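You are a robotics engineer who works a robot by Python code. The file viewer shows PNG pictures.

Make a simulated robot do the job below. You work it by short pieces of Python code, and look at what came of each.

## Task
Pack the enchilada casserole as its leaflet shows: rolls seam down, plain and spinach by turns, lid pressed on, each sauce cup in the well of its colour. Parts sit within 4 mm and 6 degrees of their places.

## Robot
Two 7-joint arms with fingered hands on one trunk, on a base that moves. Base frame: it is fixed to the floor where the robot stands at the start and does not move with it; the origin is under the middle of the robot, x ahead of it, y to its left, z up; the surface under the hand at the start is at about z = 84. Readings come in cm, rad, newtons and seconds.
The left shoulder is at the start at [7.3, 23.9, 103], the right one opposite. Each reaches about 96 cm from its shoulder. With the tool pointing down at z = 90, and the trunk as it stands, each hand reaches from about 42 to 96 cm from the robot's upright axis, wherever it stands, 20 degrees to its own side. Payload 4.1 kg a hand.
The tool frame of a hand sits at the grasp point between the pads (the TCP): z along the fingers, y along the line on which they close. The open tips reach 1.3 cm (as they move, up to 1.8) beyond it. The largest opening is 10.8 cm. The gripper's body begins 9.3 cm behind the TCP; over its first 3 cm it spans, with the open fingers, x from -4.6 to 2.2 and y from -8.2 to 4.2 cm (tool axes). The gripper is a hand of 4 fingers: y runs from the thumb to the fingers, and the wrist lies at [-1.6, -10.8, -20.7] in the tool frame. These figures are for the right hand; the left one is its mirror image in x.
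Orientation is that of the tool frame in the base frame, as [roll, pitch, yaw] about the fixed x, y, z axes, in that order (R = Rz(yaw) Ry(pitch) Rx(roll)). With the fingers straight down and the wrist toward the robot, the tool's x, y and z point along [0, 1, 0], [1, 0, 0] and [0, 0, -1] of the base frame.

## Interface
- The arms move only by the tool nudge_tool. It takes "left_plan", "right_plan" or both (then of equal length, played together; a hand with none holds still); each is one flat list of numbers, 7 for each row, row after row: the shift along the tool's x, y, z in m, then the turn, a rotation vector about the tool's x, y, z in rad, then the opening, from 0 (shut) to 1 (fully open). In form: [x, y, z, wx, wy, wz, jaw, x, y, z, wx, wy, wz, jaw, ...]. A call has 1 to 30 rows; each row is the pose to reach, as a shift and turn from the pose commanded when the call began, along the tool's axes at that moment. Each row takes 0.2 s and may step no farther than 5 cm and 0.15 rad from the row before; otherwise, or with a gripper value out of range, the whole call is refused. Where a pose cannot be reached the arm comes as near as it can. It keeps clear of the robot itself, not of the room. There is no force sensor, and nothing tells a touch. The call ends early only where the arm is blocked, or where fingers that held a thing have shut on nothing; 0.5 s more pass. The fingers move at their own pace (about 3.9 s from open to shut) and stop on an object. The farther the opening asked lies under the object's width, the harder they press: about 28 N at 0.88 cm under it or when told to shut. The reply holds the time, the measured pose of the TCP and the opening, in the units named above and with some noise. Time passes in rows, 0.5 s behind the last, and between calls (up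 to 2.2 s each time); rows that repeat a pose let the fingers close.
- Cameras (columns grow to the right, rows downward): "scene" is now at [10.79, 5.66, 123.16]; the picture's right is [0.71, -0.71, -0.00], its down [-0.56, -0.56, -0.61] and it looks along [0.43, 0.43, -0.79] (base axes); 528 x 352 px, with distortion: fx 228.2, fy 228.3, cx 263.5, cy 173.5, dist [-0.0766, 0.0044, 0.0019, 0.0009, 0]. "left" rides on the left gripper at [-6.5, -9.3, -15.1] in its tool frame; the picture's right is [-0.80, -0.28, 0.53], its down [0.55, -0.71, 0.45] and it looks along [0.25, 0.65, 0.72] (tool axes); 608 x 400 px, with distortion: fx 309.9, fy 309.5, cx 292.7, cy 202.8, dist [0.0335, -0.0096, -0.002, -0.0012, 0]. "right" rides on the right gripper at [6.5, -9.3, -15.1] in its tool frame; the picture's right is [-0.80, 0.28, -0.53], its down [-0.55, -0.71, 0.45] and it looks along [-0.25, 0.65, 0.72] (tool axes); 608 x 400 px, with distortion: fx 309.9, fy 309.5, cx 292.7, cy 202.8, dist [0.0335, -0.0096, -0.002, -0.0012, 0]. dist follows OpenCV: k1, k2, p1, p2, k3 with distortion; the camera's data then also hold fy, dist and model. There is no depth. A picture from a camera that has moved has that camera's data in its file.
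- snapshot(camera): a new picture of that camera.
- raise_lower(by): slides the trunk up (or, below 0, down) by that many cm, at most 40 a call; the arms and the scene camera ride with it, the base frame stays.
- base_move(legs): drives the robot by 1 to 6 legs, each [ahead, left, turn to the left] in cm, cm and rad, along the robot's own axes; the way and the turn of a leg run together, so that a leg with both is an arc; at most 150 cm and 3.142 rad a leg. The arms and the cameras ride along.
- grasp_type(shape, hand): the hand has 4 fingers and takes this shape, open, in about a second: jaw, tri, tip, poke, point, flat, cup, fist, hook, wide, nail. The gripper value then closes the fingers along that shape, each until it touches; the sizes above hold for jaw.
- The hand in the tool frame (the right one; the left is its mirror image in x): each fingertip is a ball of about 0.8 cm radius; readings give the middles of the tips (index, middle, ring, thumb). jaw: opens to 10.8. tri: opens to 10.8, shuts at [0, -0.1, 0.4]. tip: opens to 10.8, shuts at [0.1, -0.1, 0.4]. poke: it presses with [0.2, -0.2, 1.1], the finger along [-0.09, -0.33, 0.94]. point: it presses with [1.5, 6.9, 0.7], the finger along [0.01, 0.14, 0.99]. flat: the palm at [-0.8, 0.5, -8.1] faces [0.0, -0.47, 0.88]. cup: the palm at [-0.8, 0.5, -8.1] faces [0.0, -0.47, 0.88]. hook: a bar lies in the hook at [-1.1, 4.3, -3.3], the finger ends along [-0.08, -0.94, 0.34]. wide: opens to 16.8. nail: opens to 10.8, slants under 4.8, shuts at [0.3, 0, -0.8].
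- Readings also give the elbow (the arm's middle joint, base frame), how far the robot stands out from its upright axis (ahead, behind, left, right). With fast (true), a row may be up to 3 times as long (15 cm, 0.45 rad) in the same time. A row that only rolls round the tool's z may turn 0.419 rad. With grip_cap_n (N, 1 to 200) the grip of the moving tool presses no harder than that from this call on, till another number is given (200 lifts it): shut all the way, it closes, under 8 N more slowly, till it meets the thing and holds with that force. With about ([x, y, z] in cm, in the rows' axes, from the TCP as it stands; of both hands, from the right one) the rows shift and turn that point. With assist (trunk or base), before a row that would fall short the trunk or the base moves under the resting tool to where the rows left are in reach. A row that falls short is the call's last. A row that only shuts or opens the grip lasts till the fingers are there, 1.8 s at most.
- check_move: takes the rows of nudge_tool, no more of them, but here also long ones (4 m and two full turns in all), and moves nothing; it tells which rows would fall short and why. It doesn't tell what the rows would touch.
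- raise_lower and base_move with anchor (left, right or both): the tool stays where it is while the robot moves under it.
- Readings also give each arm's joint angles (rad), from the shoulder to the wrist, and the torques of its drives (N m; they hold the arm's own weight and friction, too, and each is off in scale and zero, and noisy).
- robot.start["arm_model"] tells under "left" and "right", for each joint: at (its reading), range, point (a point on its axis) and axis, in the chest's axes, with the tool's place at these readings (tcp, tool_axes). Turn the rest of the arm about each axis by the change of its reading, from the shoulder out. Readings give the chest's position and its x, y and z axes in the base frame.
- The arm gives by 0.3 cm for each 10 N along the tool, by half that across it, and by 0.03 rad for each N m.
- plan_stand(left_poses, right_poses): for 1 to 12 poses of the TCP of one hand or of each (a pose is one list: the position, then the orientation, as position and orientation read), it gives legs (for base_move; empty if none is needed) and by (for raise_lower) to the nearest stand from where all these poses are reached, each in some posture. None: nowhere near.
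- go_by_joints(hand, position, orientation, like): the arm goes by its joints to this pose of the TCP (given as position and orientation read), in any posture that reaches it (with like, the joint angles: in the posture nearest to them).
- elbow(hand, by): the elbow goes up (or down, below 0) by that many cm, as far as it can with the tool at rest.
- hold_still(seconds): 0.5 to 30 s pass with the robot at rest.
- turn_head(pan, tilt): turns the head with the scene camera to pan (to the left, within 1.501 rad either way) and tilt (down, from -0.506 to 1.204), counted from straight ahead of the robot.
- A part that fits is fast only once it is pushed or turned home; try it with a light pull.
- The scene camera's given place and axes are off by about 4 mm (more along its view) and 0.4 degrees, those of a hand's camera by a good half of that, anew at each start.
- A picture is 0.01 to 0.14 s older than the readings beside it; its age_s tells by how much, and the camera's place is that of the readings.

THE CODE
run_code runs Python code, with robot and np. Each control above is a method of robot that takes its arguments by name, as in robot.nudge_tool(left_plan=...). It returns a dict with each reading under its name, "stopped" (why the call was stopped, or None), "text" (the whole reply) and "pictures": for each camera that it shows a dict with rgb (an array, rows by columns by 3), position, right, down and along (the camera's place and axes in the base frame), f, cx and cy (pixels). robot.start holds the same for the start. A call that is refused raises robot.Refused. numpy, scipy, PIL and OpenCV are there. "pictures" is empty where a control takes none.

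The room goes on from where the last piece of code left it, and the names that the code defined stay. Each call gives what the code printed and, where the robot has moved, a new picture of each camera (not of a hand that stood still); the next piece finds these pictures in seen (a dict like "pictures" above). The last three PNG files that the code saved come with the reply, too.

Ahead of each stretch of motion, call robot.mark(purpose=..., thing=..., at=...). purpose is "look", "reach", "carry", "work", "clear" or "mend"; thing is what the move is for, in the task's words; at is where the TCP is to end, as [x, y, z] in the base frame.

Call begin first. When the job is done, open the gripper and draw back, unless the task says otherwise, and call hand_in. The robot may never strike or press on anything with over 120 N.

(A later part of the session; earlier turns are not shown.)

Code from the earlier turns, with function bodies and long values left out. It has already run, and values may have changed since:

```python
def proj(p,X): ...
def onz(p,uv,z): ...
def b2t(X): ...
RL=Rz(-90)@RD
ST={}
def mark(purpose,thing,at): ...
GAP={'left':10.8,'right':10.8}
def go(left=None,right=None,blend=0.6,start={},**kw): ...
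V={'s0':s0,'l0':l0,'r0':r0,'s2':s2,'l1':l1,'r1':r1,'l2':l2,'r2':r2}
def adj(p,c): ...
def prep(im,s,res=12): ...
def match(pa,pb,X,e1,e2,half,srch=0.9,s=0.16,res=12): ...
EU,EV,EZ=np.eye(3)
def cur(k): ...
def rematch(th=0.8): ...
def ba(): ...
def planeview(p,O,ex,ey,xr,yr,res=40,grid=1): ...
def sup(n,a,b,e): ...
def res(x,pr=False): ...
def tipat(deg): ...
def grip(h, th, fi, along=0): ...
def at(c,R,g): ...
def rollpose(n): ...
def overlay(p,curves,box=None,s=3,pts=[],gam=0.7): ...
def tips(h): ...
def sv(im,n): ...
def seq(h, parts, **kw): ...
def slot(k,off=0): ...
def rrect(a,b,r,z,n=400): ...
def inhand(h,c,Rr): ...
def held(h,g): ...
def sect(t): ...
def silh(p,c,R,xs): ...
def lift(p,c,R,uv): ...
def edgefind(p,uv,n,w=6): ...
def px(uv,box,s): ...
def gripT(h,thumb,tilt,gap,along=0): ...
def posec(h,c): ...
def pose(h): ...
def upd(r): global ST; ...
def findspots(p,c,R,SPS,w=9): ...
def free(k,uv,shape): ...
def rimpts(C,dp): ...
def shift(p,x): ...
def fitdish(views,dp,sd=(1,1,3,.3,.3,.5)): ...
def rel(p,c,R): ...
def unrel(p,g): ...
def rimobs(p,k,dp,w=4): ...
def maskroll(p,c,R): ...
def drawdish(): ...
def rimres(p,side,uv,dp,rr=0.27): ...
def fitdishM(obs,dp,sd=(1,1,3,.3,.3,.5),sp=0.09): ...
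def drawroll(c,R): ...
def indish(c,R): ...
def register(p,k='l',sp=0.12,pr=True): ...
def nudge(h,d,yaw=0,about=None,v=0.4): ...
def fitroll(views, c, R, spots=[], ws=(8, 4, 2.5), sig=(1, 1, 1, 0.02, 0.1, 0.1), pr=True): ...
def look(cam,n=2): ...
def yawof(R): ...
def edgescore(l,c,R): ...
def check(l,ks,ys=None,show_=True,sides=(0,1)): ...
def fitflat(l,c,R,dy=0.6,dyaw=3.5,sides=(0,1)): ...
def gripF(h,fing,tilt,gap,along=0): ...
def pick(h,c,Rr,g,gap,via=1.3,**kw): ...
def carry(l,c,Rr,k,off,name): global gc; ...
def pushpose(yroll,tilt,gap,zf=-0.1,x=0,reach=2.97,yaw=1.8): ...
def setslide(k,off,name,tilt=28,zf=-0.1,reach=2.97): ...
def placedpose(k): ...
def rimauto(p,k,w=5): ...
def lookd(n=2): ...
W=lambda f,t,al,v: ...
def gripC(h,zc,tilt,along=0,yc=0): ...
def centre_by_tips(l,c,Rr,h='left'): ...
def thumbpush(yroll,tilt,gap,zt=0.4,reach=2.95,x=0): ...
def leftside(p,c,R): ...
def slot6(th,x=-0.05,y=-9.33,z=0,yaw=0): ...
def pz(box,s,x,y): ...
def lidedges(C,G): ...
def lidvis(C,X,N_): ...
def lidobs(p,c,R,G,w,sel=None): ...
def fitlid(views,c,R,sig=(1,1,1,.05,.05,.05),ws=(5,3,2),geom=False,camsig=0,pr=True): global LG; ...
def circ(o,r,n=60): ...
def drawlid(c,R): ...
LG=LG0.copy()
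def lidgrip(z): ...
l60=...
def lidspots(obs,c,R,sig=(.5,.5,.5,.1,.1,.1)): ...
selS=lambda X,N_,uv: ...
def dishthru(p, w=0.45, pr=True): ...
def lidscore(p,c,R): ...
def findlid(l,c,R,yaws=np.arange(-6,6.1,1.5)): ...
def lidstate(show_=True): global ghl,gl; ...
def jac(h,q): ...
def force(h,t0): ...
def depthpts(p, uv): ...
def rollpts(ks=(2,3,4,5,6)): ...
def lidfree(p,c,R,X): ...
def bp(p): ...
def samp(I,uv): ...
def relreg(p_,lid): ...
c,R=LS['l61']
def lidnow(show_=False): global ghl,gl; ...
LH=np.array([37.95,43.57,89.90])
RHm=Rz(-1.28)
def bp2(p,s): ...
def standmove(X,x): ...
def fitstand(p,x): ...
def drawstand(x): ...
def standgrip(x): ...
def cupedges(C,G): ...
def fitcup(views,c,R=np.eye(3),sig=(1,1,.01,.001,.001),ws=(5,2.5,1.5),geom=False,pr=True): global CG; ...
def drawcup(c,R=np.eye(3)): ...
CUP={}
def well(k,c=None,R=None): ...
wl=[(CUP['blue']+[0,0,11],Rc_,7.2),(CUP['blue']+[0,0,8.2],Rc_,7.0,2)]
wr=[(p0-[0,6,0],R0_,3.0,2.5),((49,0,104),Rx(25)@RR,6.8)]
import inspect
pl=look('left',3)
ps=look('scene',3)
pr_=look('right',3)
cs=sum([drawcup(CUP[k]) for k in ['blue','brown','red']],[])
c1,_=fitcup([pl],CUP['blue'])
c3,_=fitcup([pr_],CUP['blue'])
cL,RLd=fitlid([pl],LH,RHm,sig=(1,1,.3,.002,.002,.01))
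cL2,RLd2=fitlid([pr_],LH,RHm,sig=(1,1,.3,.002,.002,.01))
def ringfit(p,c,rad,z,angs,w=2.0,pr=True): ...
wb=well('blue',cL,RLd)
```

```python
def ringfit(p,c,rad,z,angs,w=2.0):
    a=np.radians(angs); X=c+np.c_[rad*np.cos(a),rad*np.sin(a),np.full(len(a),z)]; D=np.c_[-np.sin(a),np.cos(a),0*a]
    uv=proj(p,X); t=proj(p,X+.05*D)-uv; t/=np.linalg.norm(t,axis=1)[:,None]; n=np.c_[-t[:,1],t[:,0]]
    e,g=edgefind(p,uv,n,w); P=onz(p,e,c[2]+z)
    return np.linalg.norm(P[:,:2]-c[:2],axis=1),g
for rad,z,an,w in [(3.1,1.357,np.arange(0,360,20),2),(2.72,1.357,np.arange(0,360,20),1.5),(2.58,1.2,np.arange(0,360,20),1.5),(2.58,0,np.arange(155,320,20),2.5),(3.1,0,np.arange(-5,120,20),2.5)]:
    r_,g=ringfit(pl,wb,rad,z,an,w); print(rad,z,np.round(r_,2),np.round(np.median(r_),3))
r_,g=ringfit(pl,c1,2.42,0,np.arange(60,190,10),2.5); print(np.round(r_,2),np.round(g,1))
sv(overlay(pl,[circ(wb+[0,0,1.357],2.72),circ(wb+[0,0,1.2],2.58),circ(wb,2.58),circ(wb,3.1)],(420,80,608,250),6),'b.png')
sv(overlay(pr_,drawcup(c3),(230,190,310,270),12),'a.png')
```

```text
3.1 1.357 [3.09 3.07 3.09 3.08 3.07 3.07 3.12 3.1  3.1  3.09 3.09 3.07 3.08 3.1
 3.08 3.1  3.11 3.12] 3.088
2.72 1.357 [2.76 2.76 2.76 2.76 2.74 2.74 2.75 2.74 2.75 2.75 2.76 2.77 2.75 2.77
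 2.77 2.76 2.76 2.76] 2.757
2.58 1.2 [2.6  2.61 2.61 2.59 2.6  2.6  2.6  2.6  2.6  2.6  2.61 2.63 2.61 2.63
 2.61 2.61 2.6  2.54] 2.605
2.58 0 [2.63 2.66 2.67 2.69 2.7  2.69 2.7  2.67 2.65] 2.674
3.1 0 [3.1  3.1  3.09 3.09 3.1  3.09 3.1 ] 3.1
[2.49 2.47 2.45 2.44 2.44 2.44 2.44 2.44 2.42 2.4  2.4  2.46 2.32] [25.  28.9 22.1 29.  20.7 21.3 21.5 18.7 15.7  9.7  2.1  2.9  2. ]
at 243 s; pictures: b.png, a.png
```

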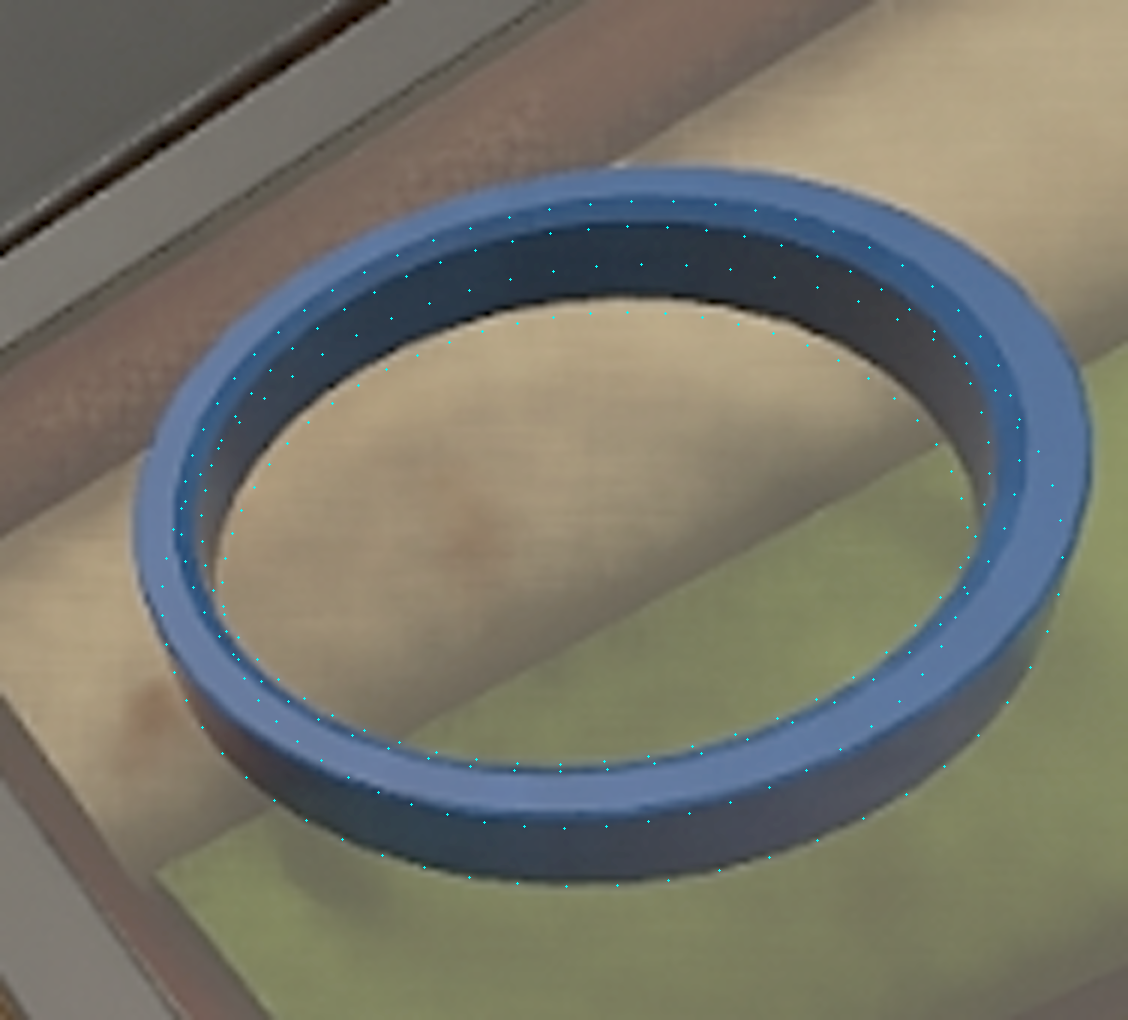

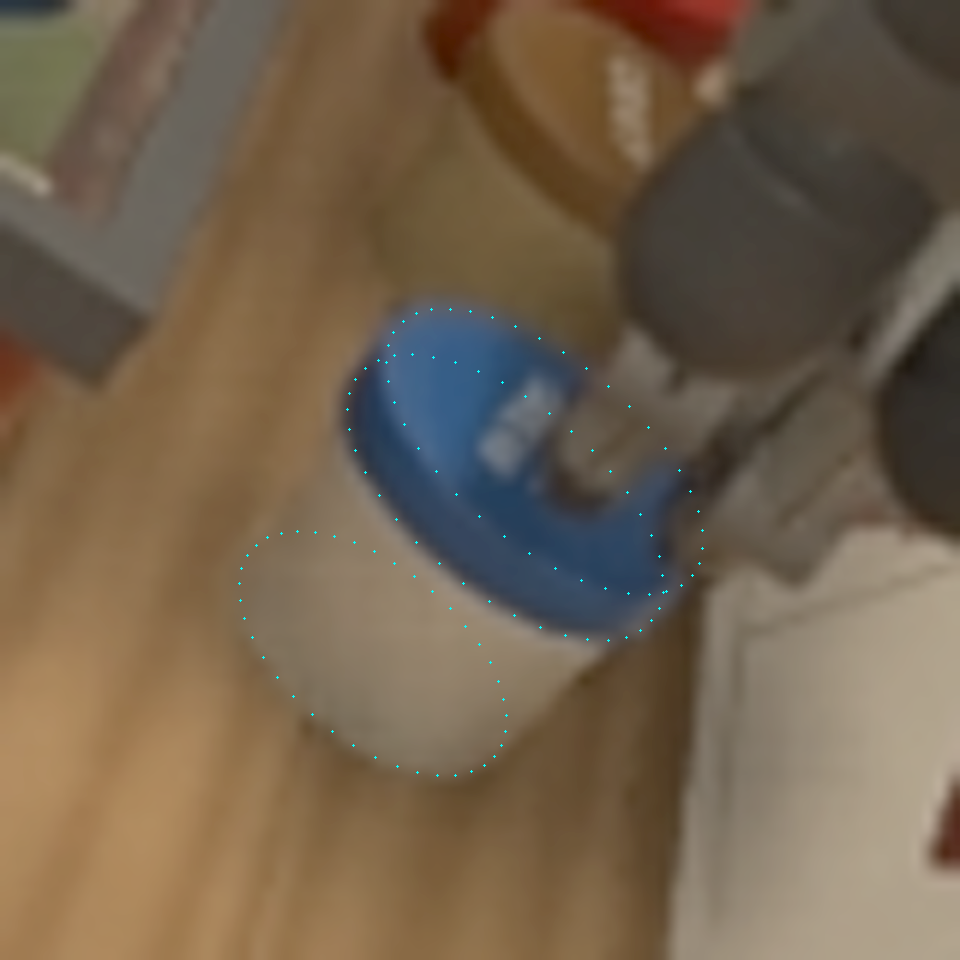

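```python
def ball(p,c,r=0.8):
    d=c-p['position']; d/=np.linalg.norm(d); a=np.cross(d,EZ); a/=np.linalg.norm(a); b=np.cross(d,a); t=np.arange(40)*np.pi/20
    return c+r*(np.cos(t)[:,None]*a+np.sin(t)[:,None]*b)
T=tips('left')
sv(overlay(pl,[ball(pl,t) for t in T],(220,140,400,380),5),'a.png')
sv(overlay(pr_,[ball(pr_,t) for t in T],(240,190,320,260),12),'b.png')
sv(overlay(ps,[ball(ps,t) for t in T],(205,70,285,150),12),'c.png')
```

```text
at 243 s; pictures: a.png, b.png, c.png
```

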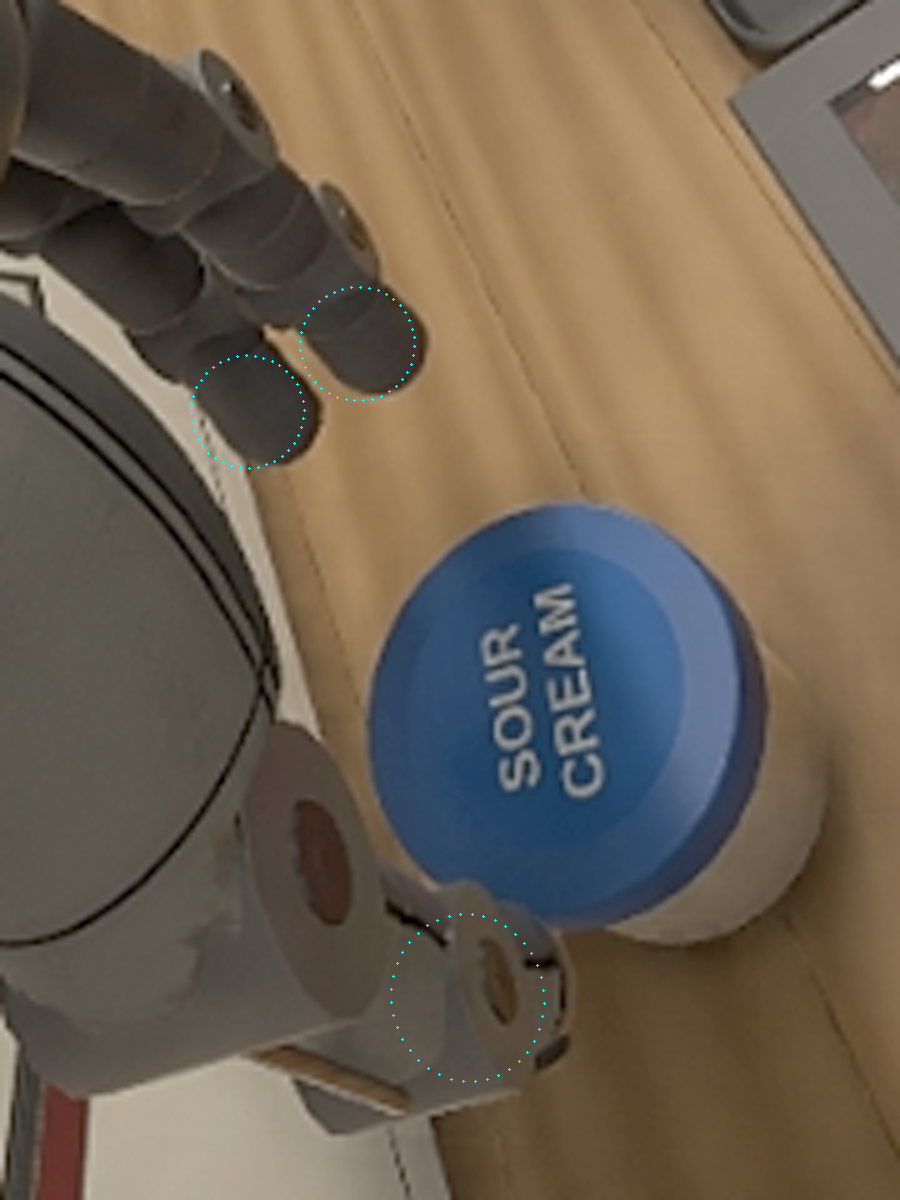

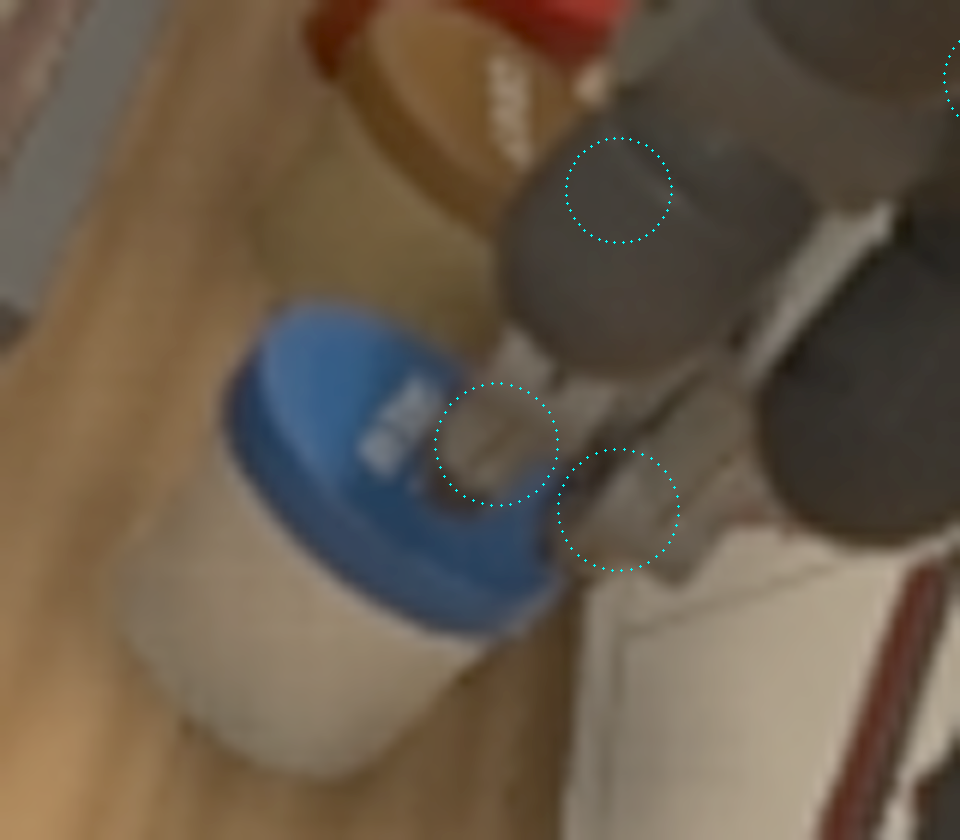

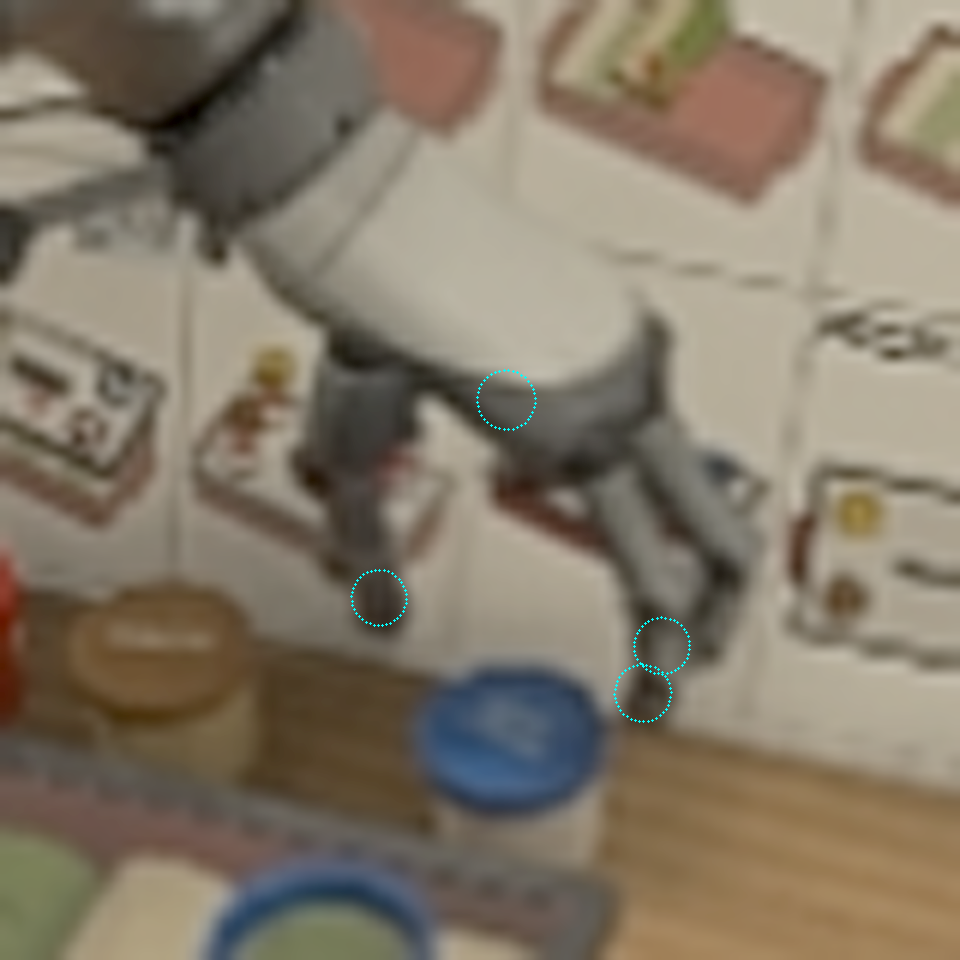

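```python
I3=np.eye(3)
gC=(np.array([-0.18,0.0,4.35]),RL)
ok=pick('left',c1,I3,gC,6.7,via=1.5,grip_cap_n=12)
pl=look('left',3); ps=look('scene',3); pr_=look('right',3)
c,R=fitcup([pl],c1,sig=(1,1,.1,.05,.05))
print(GAP, ST['left_opening'] if 'left_opening' in ST else [k for k in ST])
sv(overlay(pl,drawcup(c,R),(220,140,420,380),4),'a.png')
sv(overlay(pr_,drawcup(c,R),(230,190,310,270),10),'b.png')
sv(overlay(ps,drawcup(c,R),(205,80,285,160),10),'c.png')
```

```text
rows 5 []
left [55.41 31.3  88.05] x [1.    0.005 0.002] z [ 0.002  0.001 -1.   ] gap 6.62 elbow [ 24.  52. 112.] q [ 0.85  0.82 -0.74  1.39  1.7  -1.3  -1.08]
err [-0.09 -0.09 -0.05]
rows 1 []
left [55.42 31.28 88.07] x [1.    0.005 0.002] z [ 0.002  0.001 -1.   ] gap 4.91 elbow [ 24.  52. 112.] q [ 0.85  0.82 -0.74  1.39  1.69 -1.3  -1.08]
[[-1.26 -3.04  3.94]
 [ 0.64 -3.27  3.93]
 [ 2.39  0.59 10.85]
 [ 0.03  3.39  3.99]]
Traceback (most recent call last):
  File "code140", line 5, in <module>
    pl=look('left',3); ps=look('scene',3); pr_=look('right',3)
  File "code31", line 34, in look
    c=T(snap(cam,n)); c['k']=cam[0]; RAW[cam]=c
TypeError: 'numpy.ndarray' object is not callable
at 246 s; pictures: scene, left
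```

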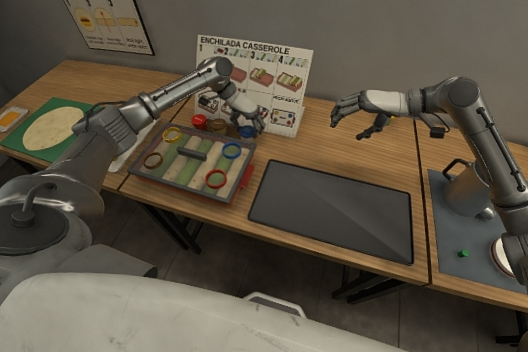

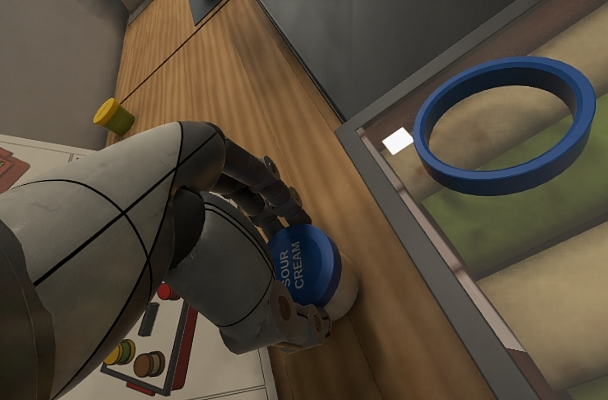

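```python
import linecache, ast
hits=[]
for k,v in linecache.cache.items():
    if k.startswith('code') and len(v)>2:
        src=''.join(v[2])
        try: tr=ast.parse(src)
        except Exception: continue
        for n in tr.body:
            if isinstance(n,ast.FunctionDef) and n.name=='T': hits.append((k,ast.get_source_segment(src,n)))
            if isinstance(n,ast.Assign) and any(isinstance(t,ast.Name) and t.id=='T' for t in n.targets): hits.append((k,ast.get_source_segment(src,n)))
for h_ in hits: print(h_[0]); print(h_[1])
```

```text
code4
code139
T=tips('left')
at 246 s; pictures: none, as the robot has not moved
```

```python
def T(p):
    q=dict(p)
    for k in ['position','right','down','along']: q[k]=b2t(p[k])
    return q
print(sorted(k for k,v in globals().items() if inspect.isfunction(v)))
pl=look('left',3); ps=look('scene',3); pr_=look('right',3)
c,R=fitcup([pl],c1,sig=(1,1,.1,.05,.05))
c5,R5=fitcup([pr_],c1,sig=(1,1,.1,.05,.05))
print(GAP, [k for k in ST]); print(tips('left')-c)
sv(overlay(pl,drawcup(c,R),(220,140,420,380),4),'a.png')
sv(overlay(pr_,drawcup(c,R),(230,190,310,270),10),'b.png')
sv(overlay(ps,drawcup(c,R),(205,80,285,160),10),'c.png')
```

```text
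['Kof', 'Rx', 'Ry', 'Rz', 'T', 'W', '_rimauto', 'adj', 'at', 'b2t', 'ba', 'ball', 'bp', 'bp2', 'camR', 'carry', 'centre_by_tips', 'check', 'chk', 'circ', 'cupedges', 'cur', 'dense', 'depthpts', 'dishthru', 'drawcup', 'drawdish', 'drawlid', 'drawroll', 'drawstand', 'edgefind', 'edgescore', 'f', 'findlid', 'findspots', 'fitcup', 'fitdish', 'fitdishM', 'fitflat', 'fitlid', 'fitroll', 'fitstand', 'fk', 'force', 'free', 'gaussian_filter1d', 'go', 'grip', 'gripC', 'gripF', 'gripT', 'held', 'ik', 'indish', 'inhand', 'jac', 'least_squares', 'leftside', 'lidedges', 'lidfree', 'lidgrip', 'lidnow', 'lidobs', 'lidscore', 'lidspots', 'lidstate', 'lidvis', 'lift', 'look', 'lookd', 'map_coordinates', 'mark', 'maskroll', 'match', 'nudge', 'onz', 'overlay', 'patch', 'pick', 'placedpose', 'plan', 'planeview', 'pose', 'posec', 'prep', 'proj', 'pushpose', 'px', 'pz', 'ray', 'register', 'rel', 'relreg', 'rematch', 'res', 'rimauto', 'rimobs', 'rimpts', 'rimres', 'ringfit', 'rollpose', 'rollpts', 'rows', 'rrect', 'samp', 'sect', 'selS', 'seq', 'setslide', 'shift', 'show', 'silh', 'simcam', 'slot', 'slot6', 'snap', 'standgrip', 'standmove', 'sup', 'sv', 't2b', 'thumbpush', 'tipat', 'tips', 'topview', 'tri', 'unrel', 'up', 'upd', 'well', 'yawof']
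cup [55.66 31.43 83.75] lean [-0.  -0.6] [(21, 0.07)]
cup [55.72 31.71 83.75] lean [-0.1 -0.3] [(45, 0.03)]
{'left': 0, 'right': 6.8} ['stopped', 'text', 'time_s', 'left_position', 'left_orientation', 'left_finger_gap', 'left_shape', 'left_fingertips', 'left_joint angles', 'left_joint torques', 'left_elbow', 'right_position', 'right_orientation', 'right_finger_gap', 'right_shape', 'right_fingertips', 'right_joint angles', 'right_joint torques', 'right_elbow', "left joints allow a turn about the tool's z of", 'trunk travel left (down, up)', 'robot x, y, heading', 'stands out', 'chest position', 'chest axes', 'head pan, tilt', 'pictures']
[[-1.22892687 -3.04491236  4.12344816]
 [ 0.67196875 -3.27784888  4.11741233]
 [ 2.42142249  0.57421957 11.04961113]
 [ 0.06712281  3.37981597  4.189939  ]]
at 246 s; pictures: a.png, b.png, c.png
```

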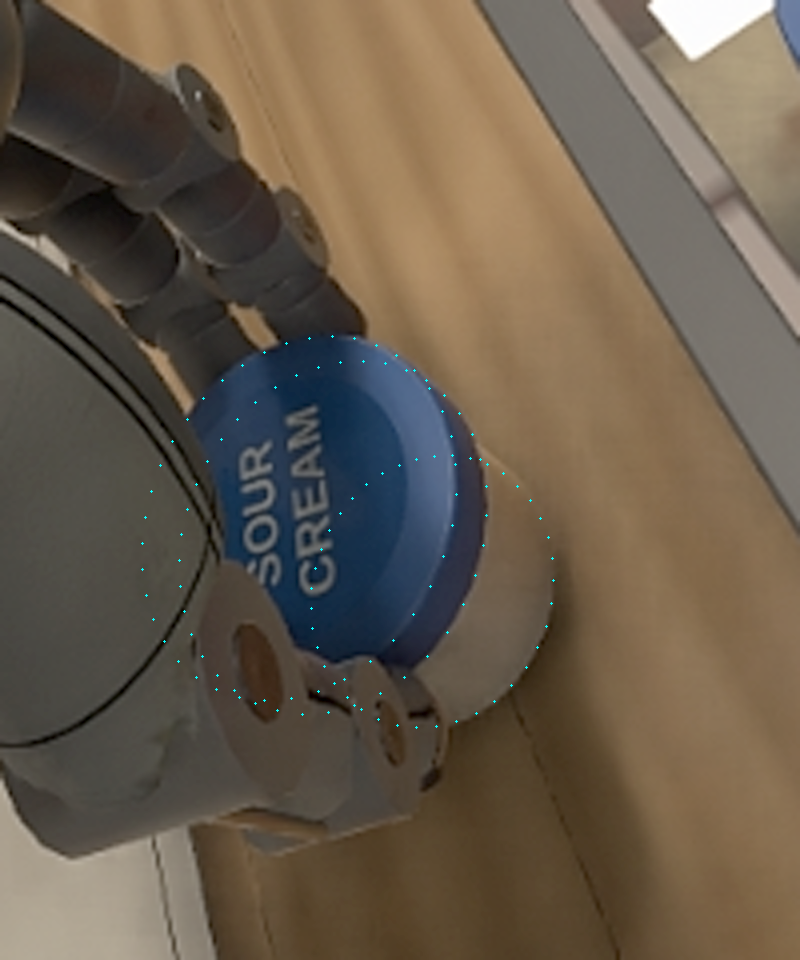

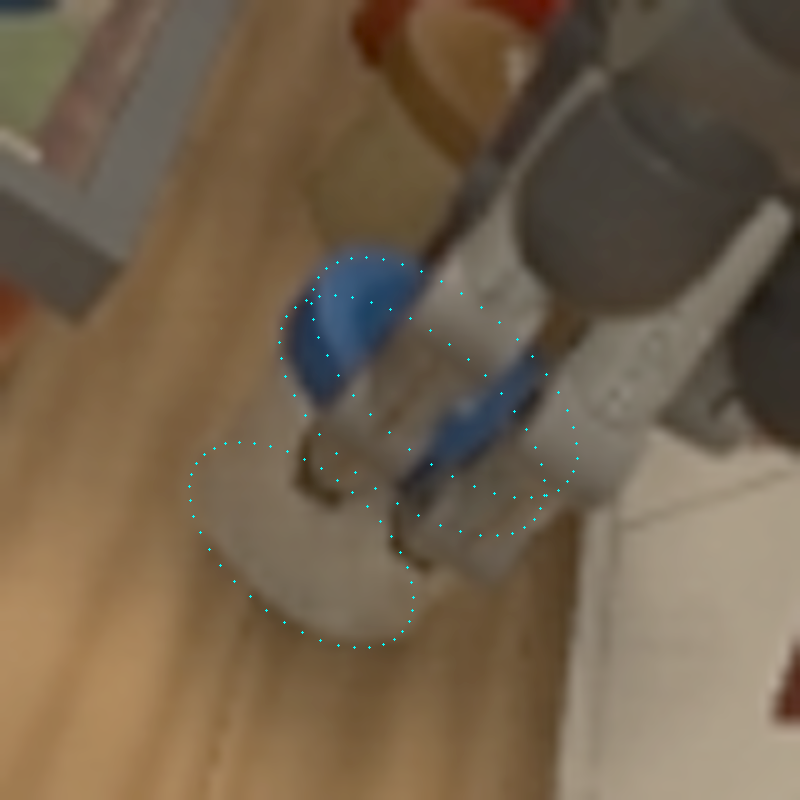

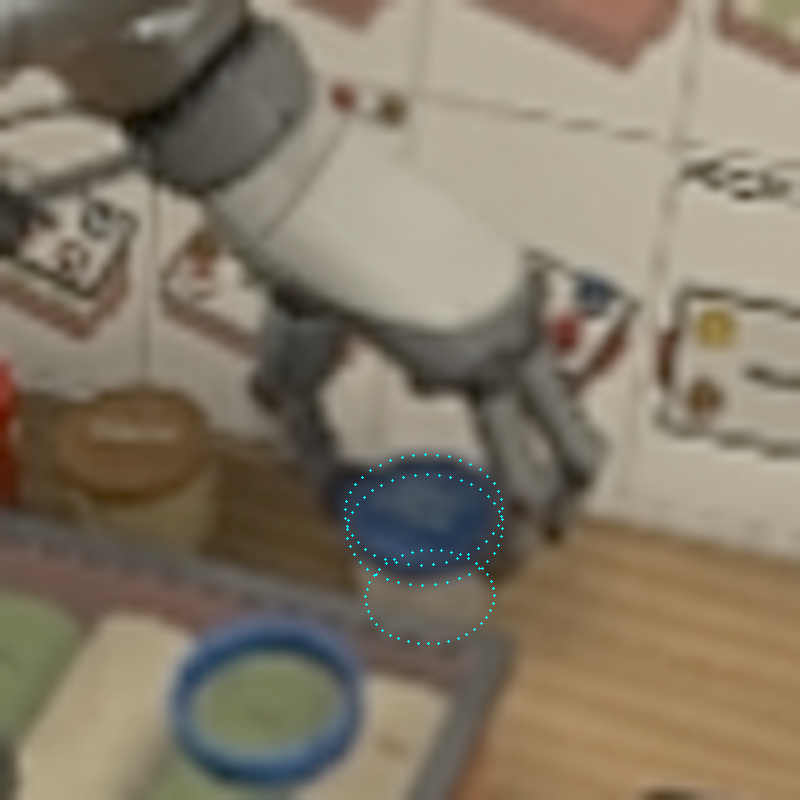

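```python
c,R=fitcup([pl],c1,sig=(1,1,.1,.001,.001))
gin=inhand('left',c,I3); grel=rel(pl,c,I3); print(gin)
wb=well('blue')
pA,RA=pose('left'); pB,RB=at(wb+[0,0,2.1],I3,gin)
mark('carry','blue sauce cup',at(wb,I3,gin)[0])
seq('left',[[(pA+[0,0,1.0],RA,0,0.8),(pA+[0,0,9.9],RA,0,2.6),(pB+[0,0,1.6],RB,0,2.6),(pB,RB,0,0.8)]],blend=0.6)
def cupstate(h,k,grel,side=None):
    global pl,ps,pr_
    ph=look(h,3); ps=look('scene',3); c0,R0=unrel(ph,grel)
    c,R=fitcup([ph],c0,R0,sig=(.5,.5,.05,.02,.02),ws=(3,2,1.5))
    cL,RL_=fitlid([ph],LH,RHm,sig=(1,1,.3,.002,.002,.005)); w=well(k,cL,RL_)
    print('slip',np.round(c-c0,2),'cup - well',np.round(c-w,2),' by arm',np.round(c0-well(k),2))
    return ph,c,R,w,cL,RL_
pl,c,R,w,cL,RLd=cupstate('left','blue',grel)
pr_=look('right',3); c5,R5=fitcup([pr_],c,R,sig=(.5,.5,.1,.03,.03),ws=(3,2,1.5)); cL2,RLd2=fitlid([pr_],LH,RHm,sig=(1,1,.3,.002,.002,.01)); print(c5-well('blue',cL2,RLd2))
sv(overlay(pl,drawcup(c,R)+drawlid(cL,RLd),(220,140,480,380),4),'a.png')
sv(overlay(pr_,drawcup(c5,R5),(190,140,280,220),10),'b.png')
```

```text
cup [55.66 31.42 83.77] lean [ 0. -0.] [(21, 0.21)]
(array([-0.23382343, -0.10080119,  4.49560334]), array([[ 0.99999037,  0.00371036,  0.00234207],
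       [ 0.00370546, -0.99999094,  0.00209426],
       [ 0.00234982, -0.00208557, -0.99999506]]))
rows 13 []
left [43.16 32.11 96.43] x [ 1.    -0.002  0.   ] z [-0.    -0.003 -1.   ] gap 4.73 elbow [ 15.  61. 116.] q [ 0.69  1.13 -0.64  1.97  1.77 -1.25 -0.79]
cup [43.57 32.52 92.  ] lean [ 0.6 -0.3] [(22, 0.24)]
lid [38.1  43.64 89.92] rpy [ 0.    0.   -1.37] [(62, 0.22)]
slip [-0.03  0.06 -0.  ] cup - well [-0.07  0.23  2.08]  by arm [0.09 0.23 2.1 ]
cup [43.43 32.64 92.02] lean [0.7 0.3] [(56, 0.05)]
lid [37.98 43.68 90.01] rpy [-0.04  0.03 -1.48] [(177, 0.27)]
[-0.06309807  0.31604725  2.00496634]
at 249 s; pictures: scene, left, a.png, b.png
```

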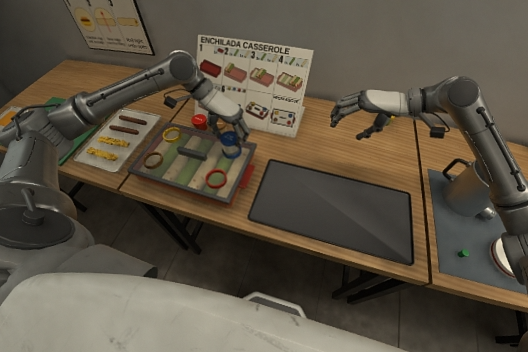

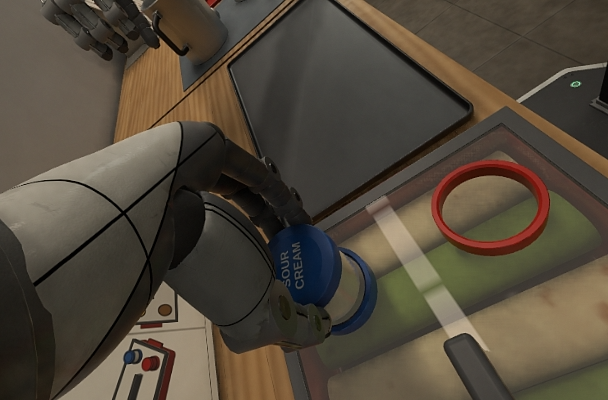

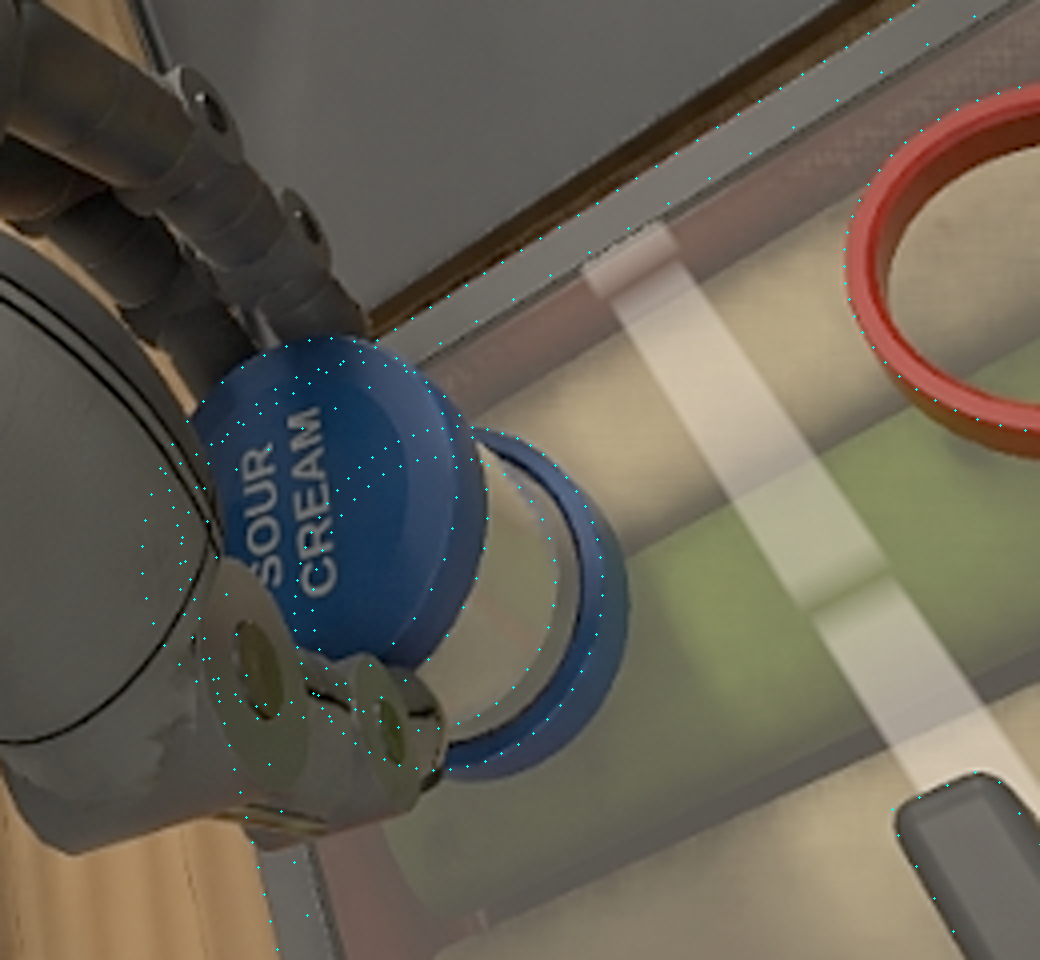

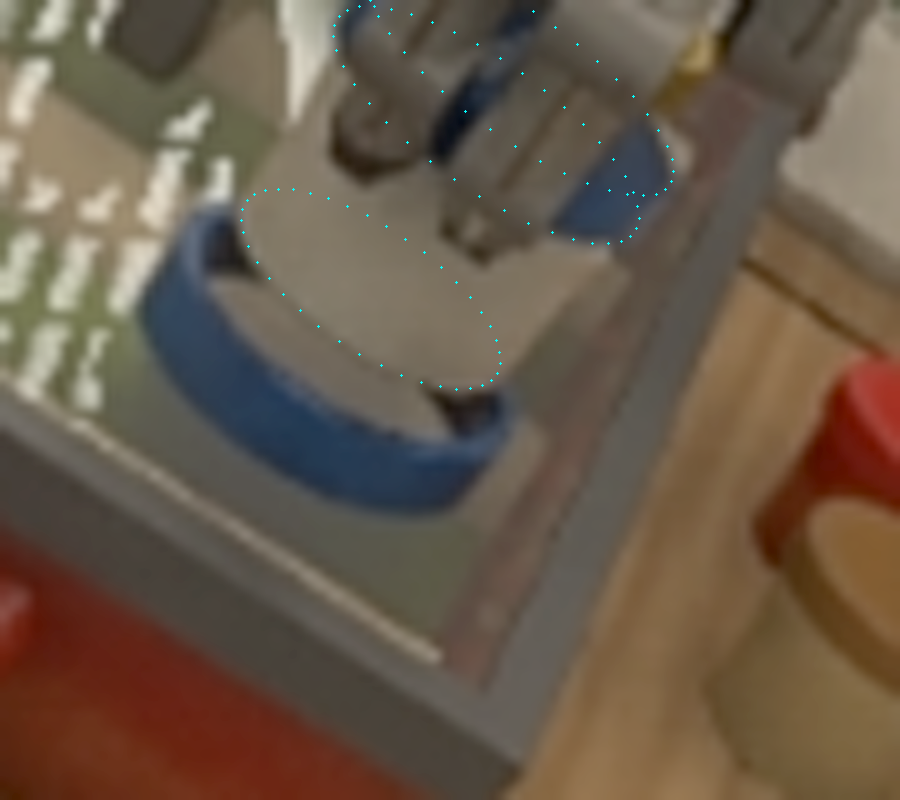

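```python
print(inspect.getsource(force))
t0=np.array(ST['left_joint torques'])
pA,RA=pose('left'); d=np.array([0.06,-0.25,0])
seq('left',[[(pA+d+[0,0,-0.3],RA,0,0.3),(pA+d+[0,0,-2.25],RA,0,0.5)]],blend=0.2)
print(force('left',t0))
pl,c,R,w,cL,RLd=cupstate('left','blue',grel)
pr_=look('right',3); c5,R5=fitcup([pr_],c,R,sig=(.5,.5,.1,.03,.03),ws=(3,2,1.5)); cL2,RLd2=fitlid([pr_],LH,RHm,sig=(1,1,.3,.002,.002,.01)); print(c5-well('blue',cL2,RLd2))
sv(overlay(pl,drawcup(c,R),(220,180,420,380),4),'a.png')
sv(overlay(pr_,drawcup(c5,R5),(190,130,280,210),10),'b.png')
```

```text
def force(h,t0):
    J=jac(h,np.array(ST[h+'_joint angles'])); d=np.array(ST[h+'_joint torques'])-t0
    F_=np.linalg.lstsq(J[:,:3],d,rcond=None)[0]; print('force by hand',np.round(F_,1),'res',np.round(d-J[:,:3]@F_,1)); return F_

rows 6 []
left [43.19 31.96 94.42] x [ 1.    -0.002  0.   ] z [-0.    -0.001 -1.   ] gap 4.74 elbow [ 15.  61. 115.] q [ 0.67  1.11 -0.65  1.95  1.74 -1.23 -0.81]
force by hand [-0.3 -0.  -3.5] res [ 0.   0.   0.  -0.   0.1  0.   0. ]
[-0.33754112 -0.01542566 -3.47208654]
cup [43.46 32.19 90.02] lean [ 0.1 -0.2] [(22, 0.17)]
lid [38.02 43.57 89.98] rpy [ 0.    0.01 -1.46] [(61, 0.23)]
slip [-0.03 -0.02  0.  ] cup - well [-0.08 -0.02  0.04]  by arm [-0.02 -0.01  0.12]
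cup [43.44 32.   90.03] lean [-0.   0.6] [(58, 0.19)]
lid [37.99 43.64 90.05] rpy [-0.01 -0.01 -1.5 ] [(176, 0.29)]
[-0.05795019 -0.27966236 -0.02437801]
at 251 s; pictures: scene, left, a.png, b.png
```

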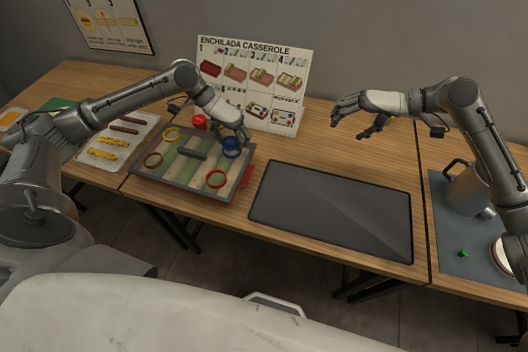

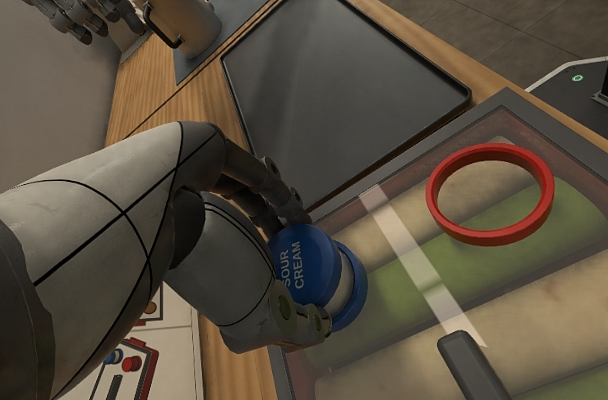

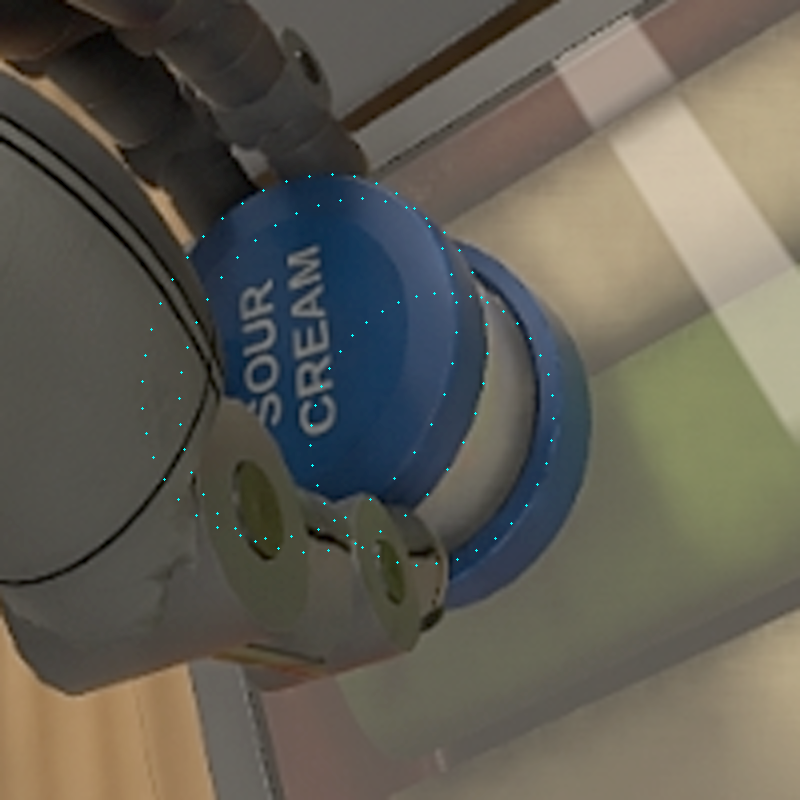

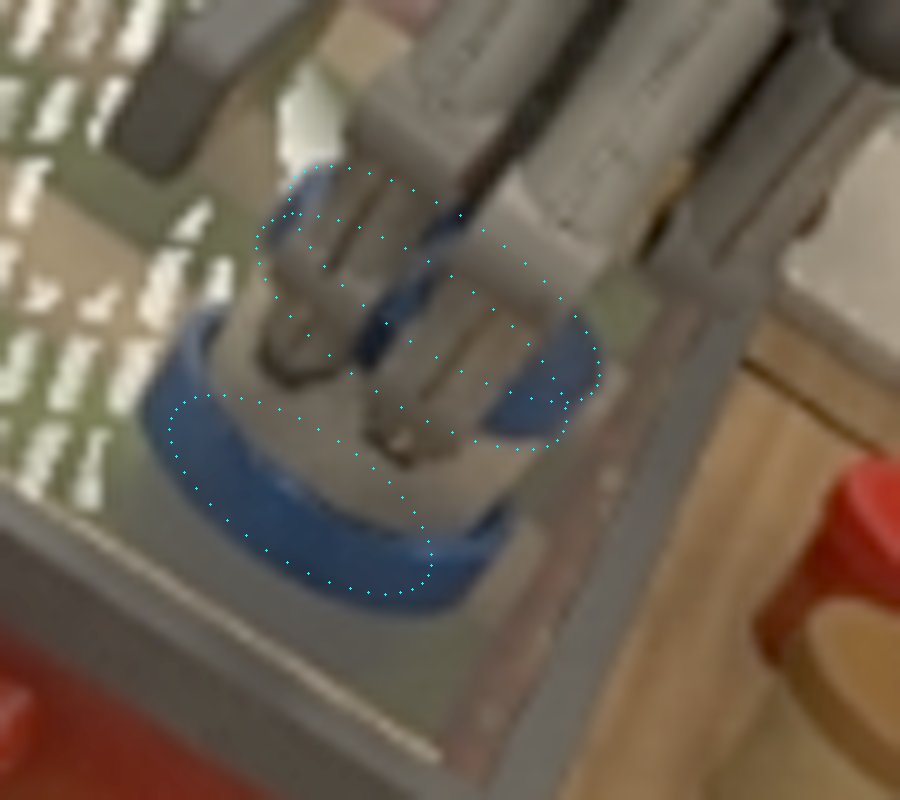

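```python
import glob
allp={}
def gather(n,v,d=0):
    if isinstance(v,dict) and 'rgb' in v and 'k' in v: allp[id(v['rgb'])]=(n,v)
    elif d<2 and isinstance(v,dict):
        for k_,x_ in v.items(): gather(f'{n}[{k_}]',x_,d+1)
    elif d<2 and isinstance(v,(list,tuple)):
        for k_,x_ in enumerate(v): gather(f'{n}[{k_}]',x_,d+1)
for n_,v_ in list(globals().items()):
    if n_ not in('allp',) and not n_.startswith('__'): gather(n_,v_)
tg=np.array([[61.7+.577*6,45,90.5]]); nn=np.array([-.866,0,.5]); out=[]
for n_,v_ in allp.values():
    d_=tg[0]-v_['position']; 
    if d_@v_['along']<=5: continue
    uv=proj(v_,tg)[0]; H_,W_=v_['rgb'].shape[:2]
    if 0<uv[0]<W_ and 0<uv[1]<H_: out.append((round(v_['f']/(d_@v_['along'])*np.sqrt(abs(d_@nn)/np.linalg.norm(d_)),1),n_,v_['k'],np.round(uv),bool(free(v_['k'],uv[None],v_['rgb'].shape)[0])))
for o_ in sorted(out,key=lambda x:-x[0])[:25]: print(o_)
print(glob.glob('*.png'))
```

```text
(np.float64(9.9), 'VS[l14]', 'l', array([ 63., 371.]), False)
(np.float64(9.6), 'V[l8]', 'l', array([ 38., 318.]), False)
(np.float64(9.4), 'l80', 'l', array([170., 389.]), True)
(np.float64(8.2), 'l65', 'l', array([216.,  85.]), True)
(np.float64(8.2), 'l66', 'l', array([216.,  86.]), True)
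(np.float64(8.2), 'l67', 'l', array([214.,  87.]), True)
(np.float64(8.2), 'l68', 'l', array([215.,  86.]), True)
(np.float64(8.2), 'l71', 'l', array([239.,  76.]), True)
(np.float64(8.1), 'l', 'l', array([221.,  91.]), True)
(np.float64(8.1), 'l69', 'l', array([221.,  91.]), True)
(np.float64(8.1), 'l76', 'l', array([200., 104.]), True)
(np.float64(8.1), 'l77', 'l', array([200., 103.]), True)
(np.float64(8.1), 'l78', 'l', array([198., 102.]), True)
(np.float64(8.1), 'l79', 'l', array([198., 105.]), True)
(np.float64(8.0), 'l62', 'l', array([211., 102.]), True)
(np.float64(8.0), 'l63', 'l', array([211., 102.]), True)
(np.float64(8.0), 'l64', 'l', array([223.,  92.]), True)
(np.float64(8.0), 'l70', 'l', array([221.,  93.]), True)
(np.float64(8.0), 'l72', 'l', array([221.,  91.]), True)
(np.float64(8.0), 'l73', 'l', array([212., 100.]), True)
(np.float64(8.0), 'l74', 'l', array([213., 100.]), True)
(np.float64(7.9), 'l61', 'l', array([214., 107.]), True)
(np.float64(7.9), 'l75', 'l', array([203., 109.]), True)
(np.float64(7.8), 'l60', 'l', array([234., 102.]), True)
(np.float64(6.0), 'V[l1]', 'l', array([371.,  98.]), True)
['a.png', 'c.png', 'b.png']
at 251 s; pictures: none, as the robot has not moved
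```

```python
ey_=np.array([.5,0,.866])
sv(planeview(V['l1'],(61.7,57,84.5),-EV,ey_,(-1,43),(-1,31),30,grid=100),'a.png')
sv(planeview(l60,(61.7,57,84.5),-EV,ey_,(-1,33),(-1,18),40,grid=100),'b.png')
```

```text
at 251 s; pictures: a.png, b.png
```

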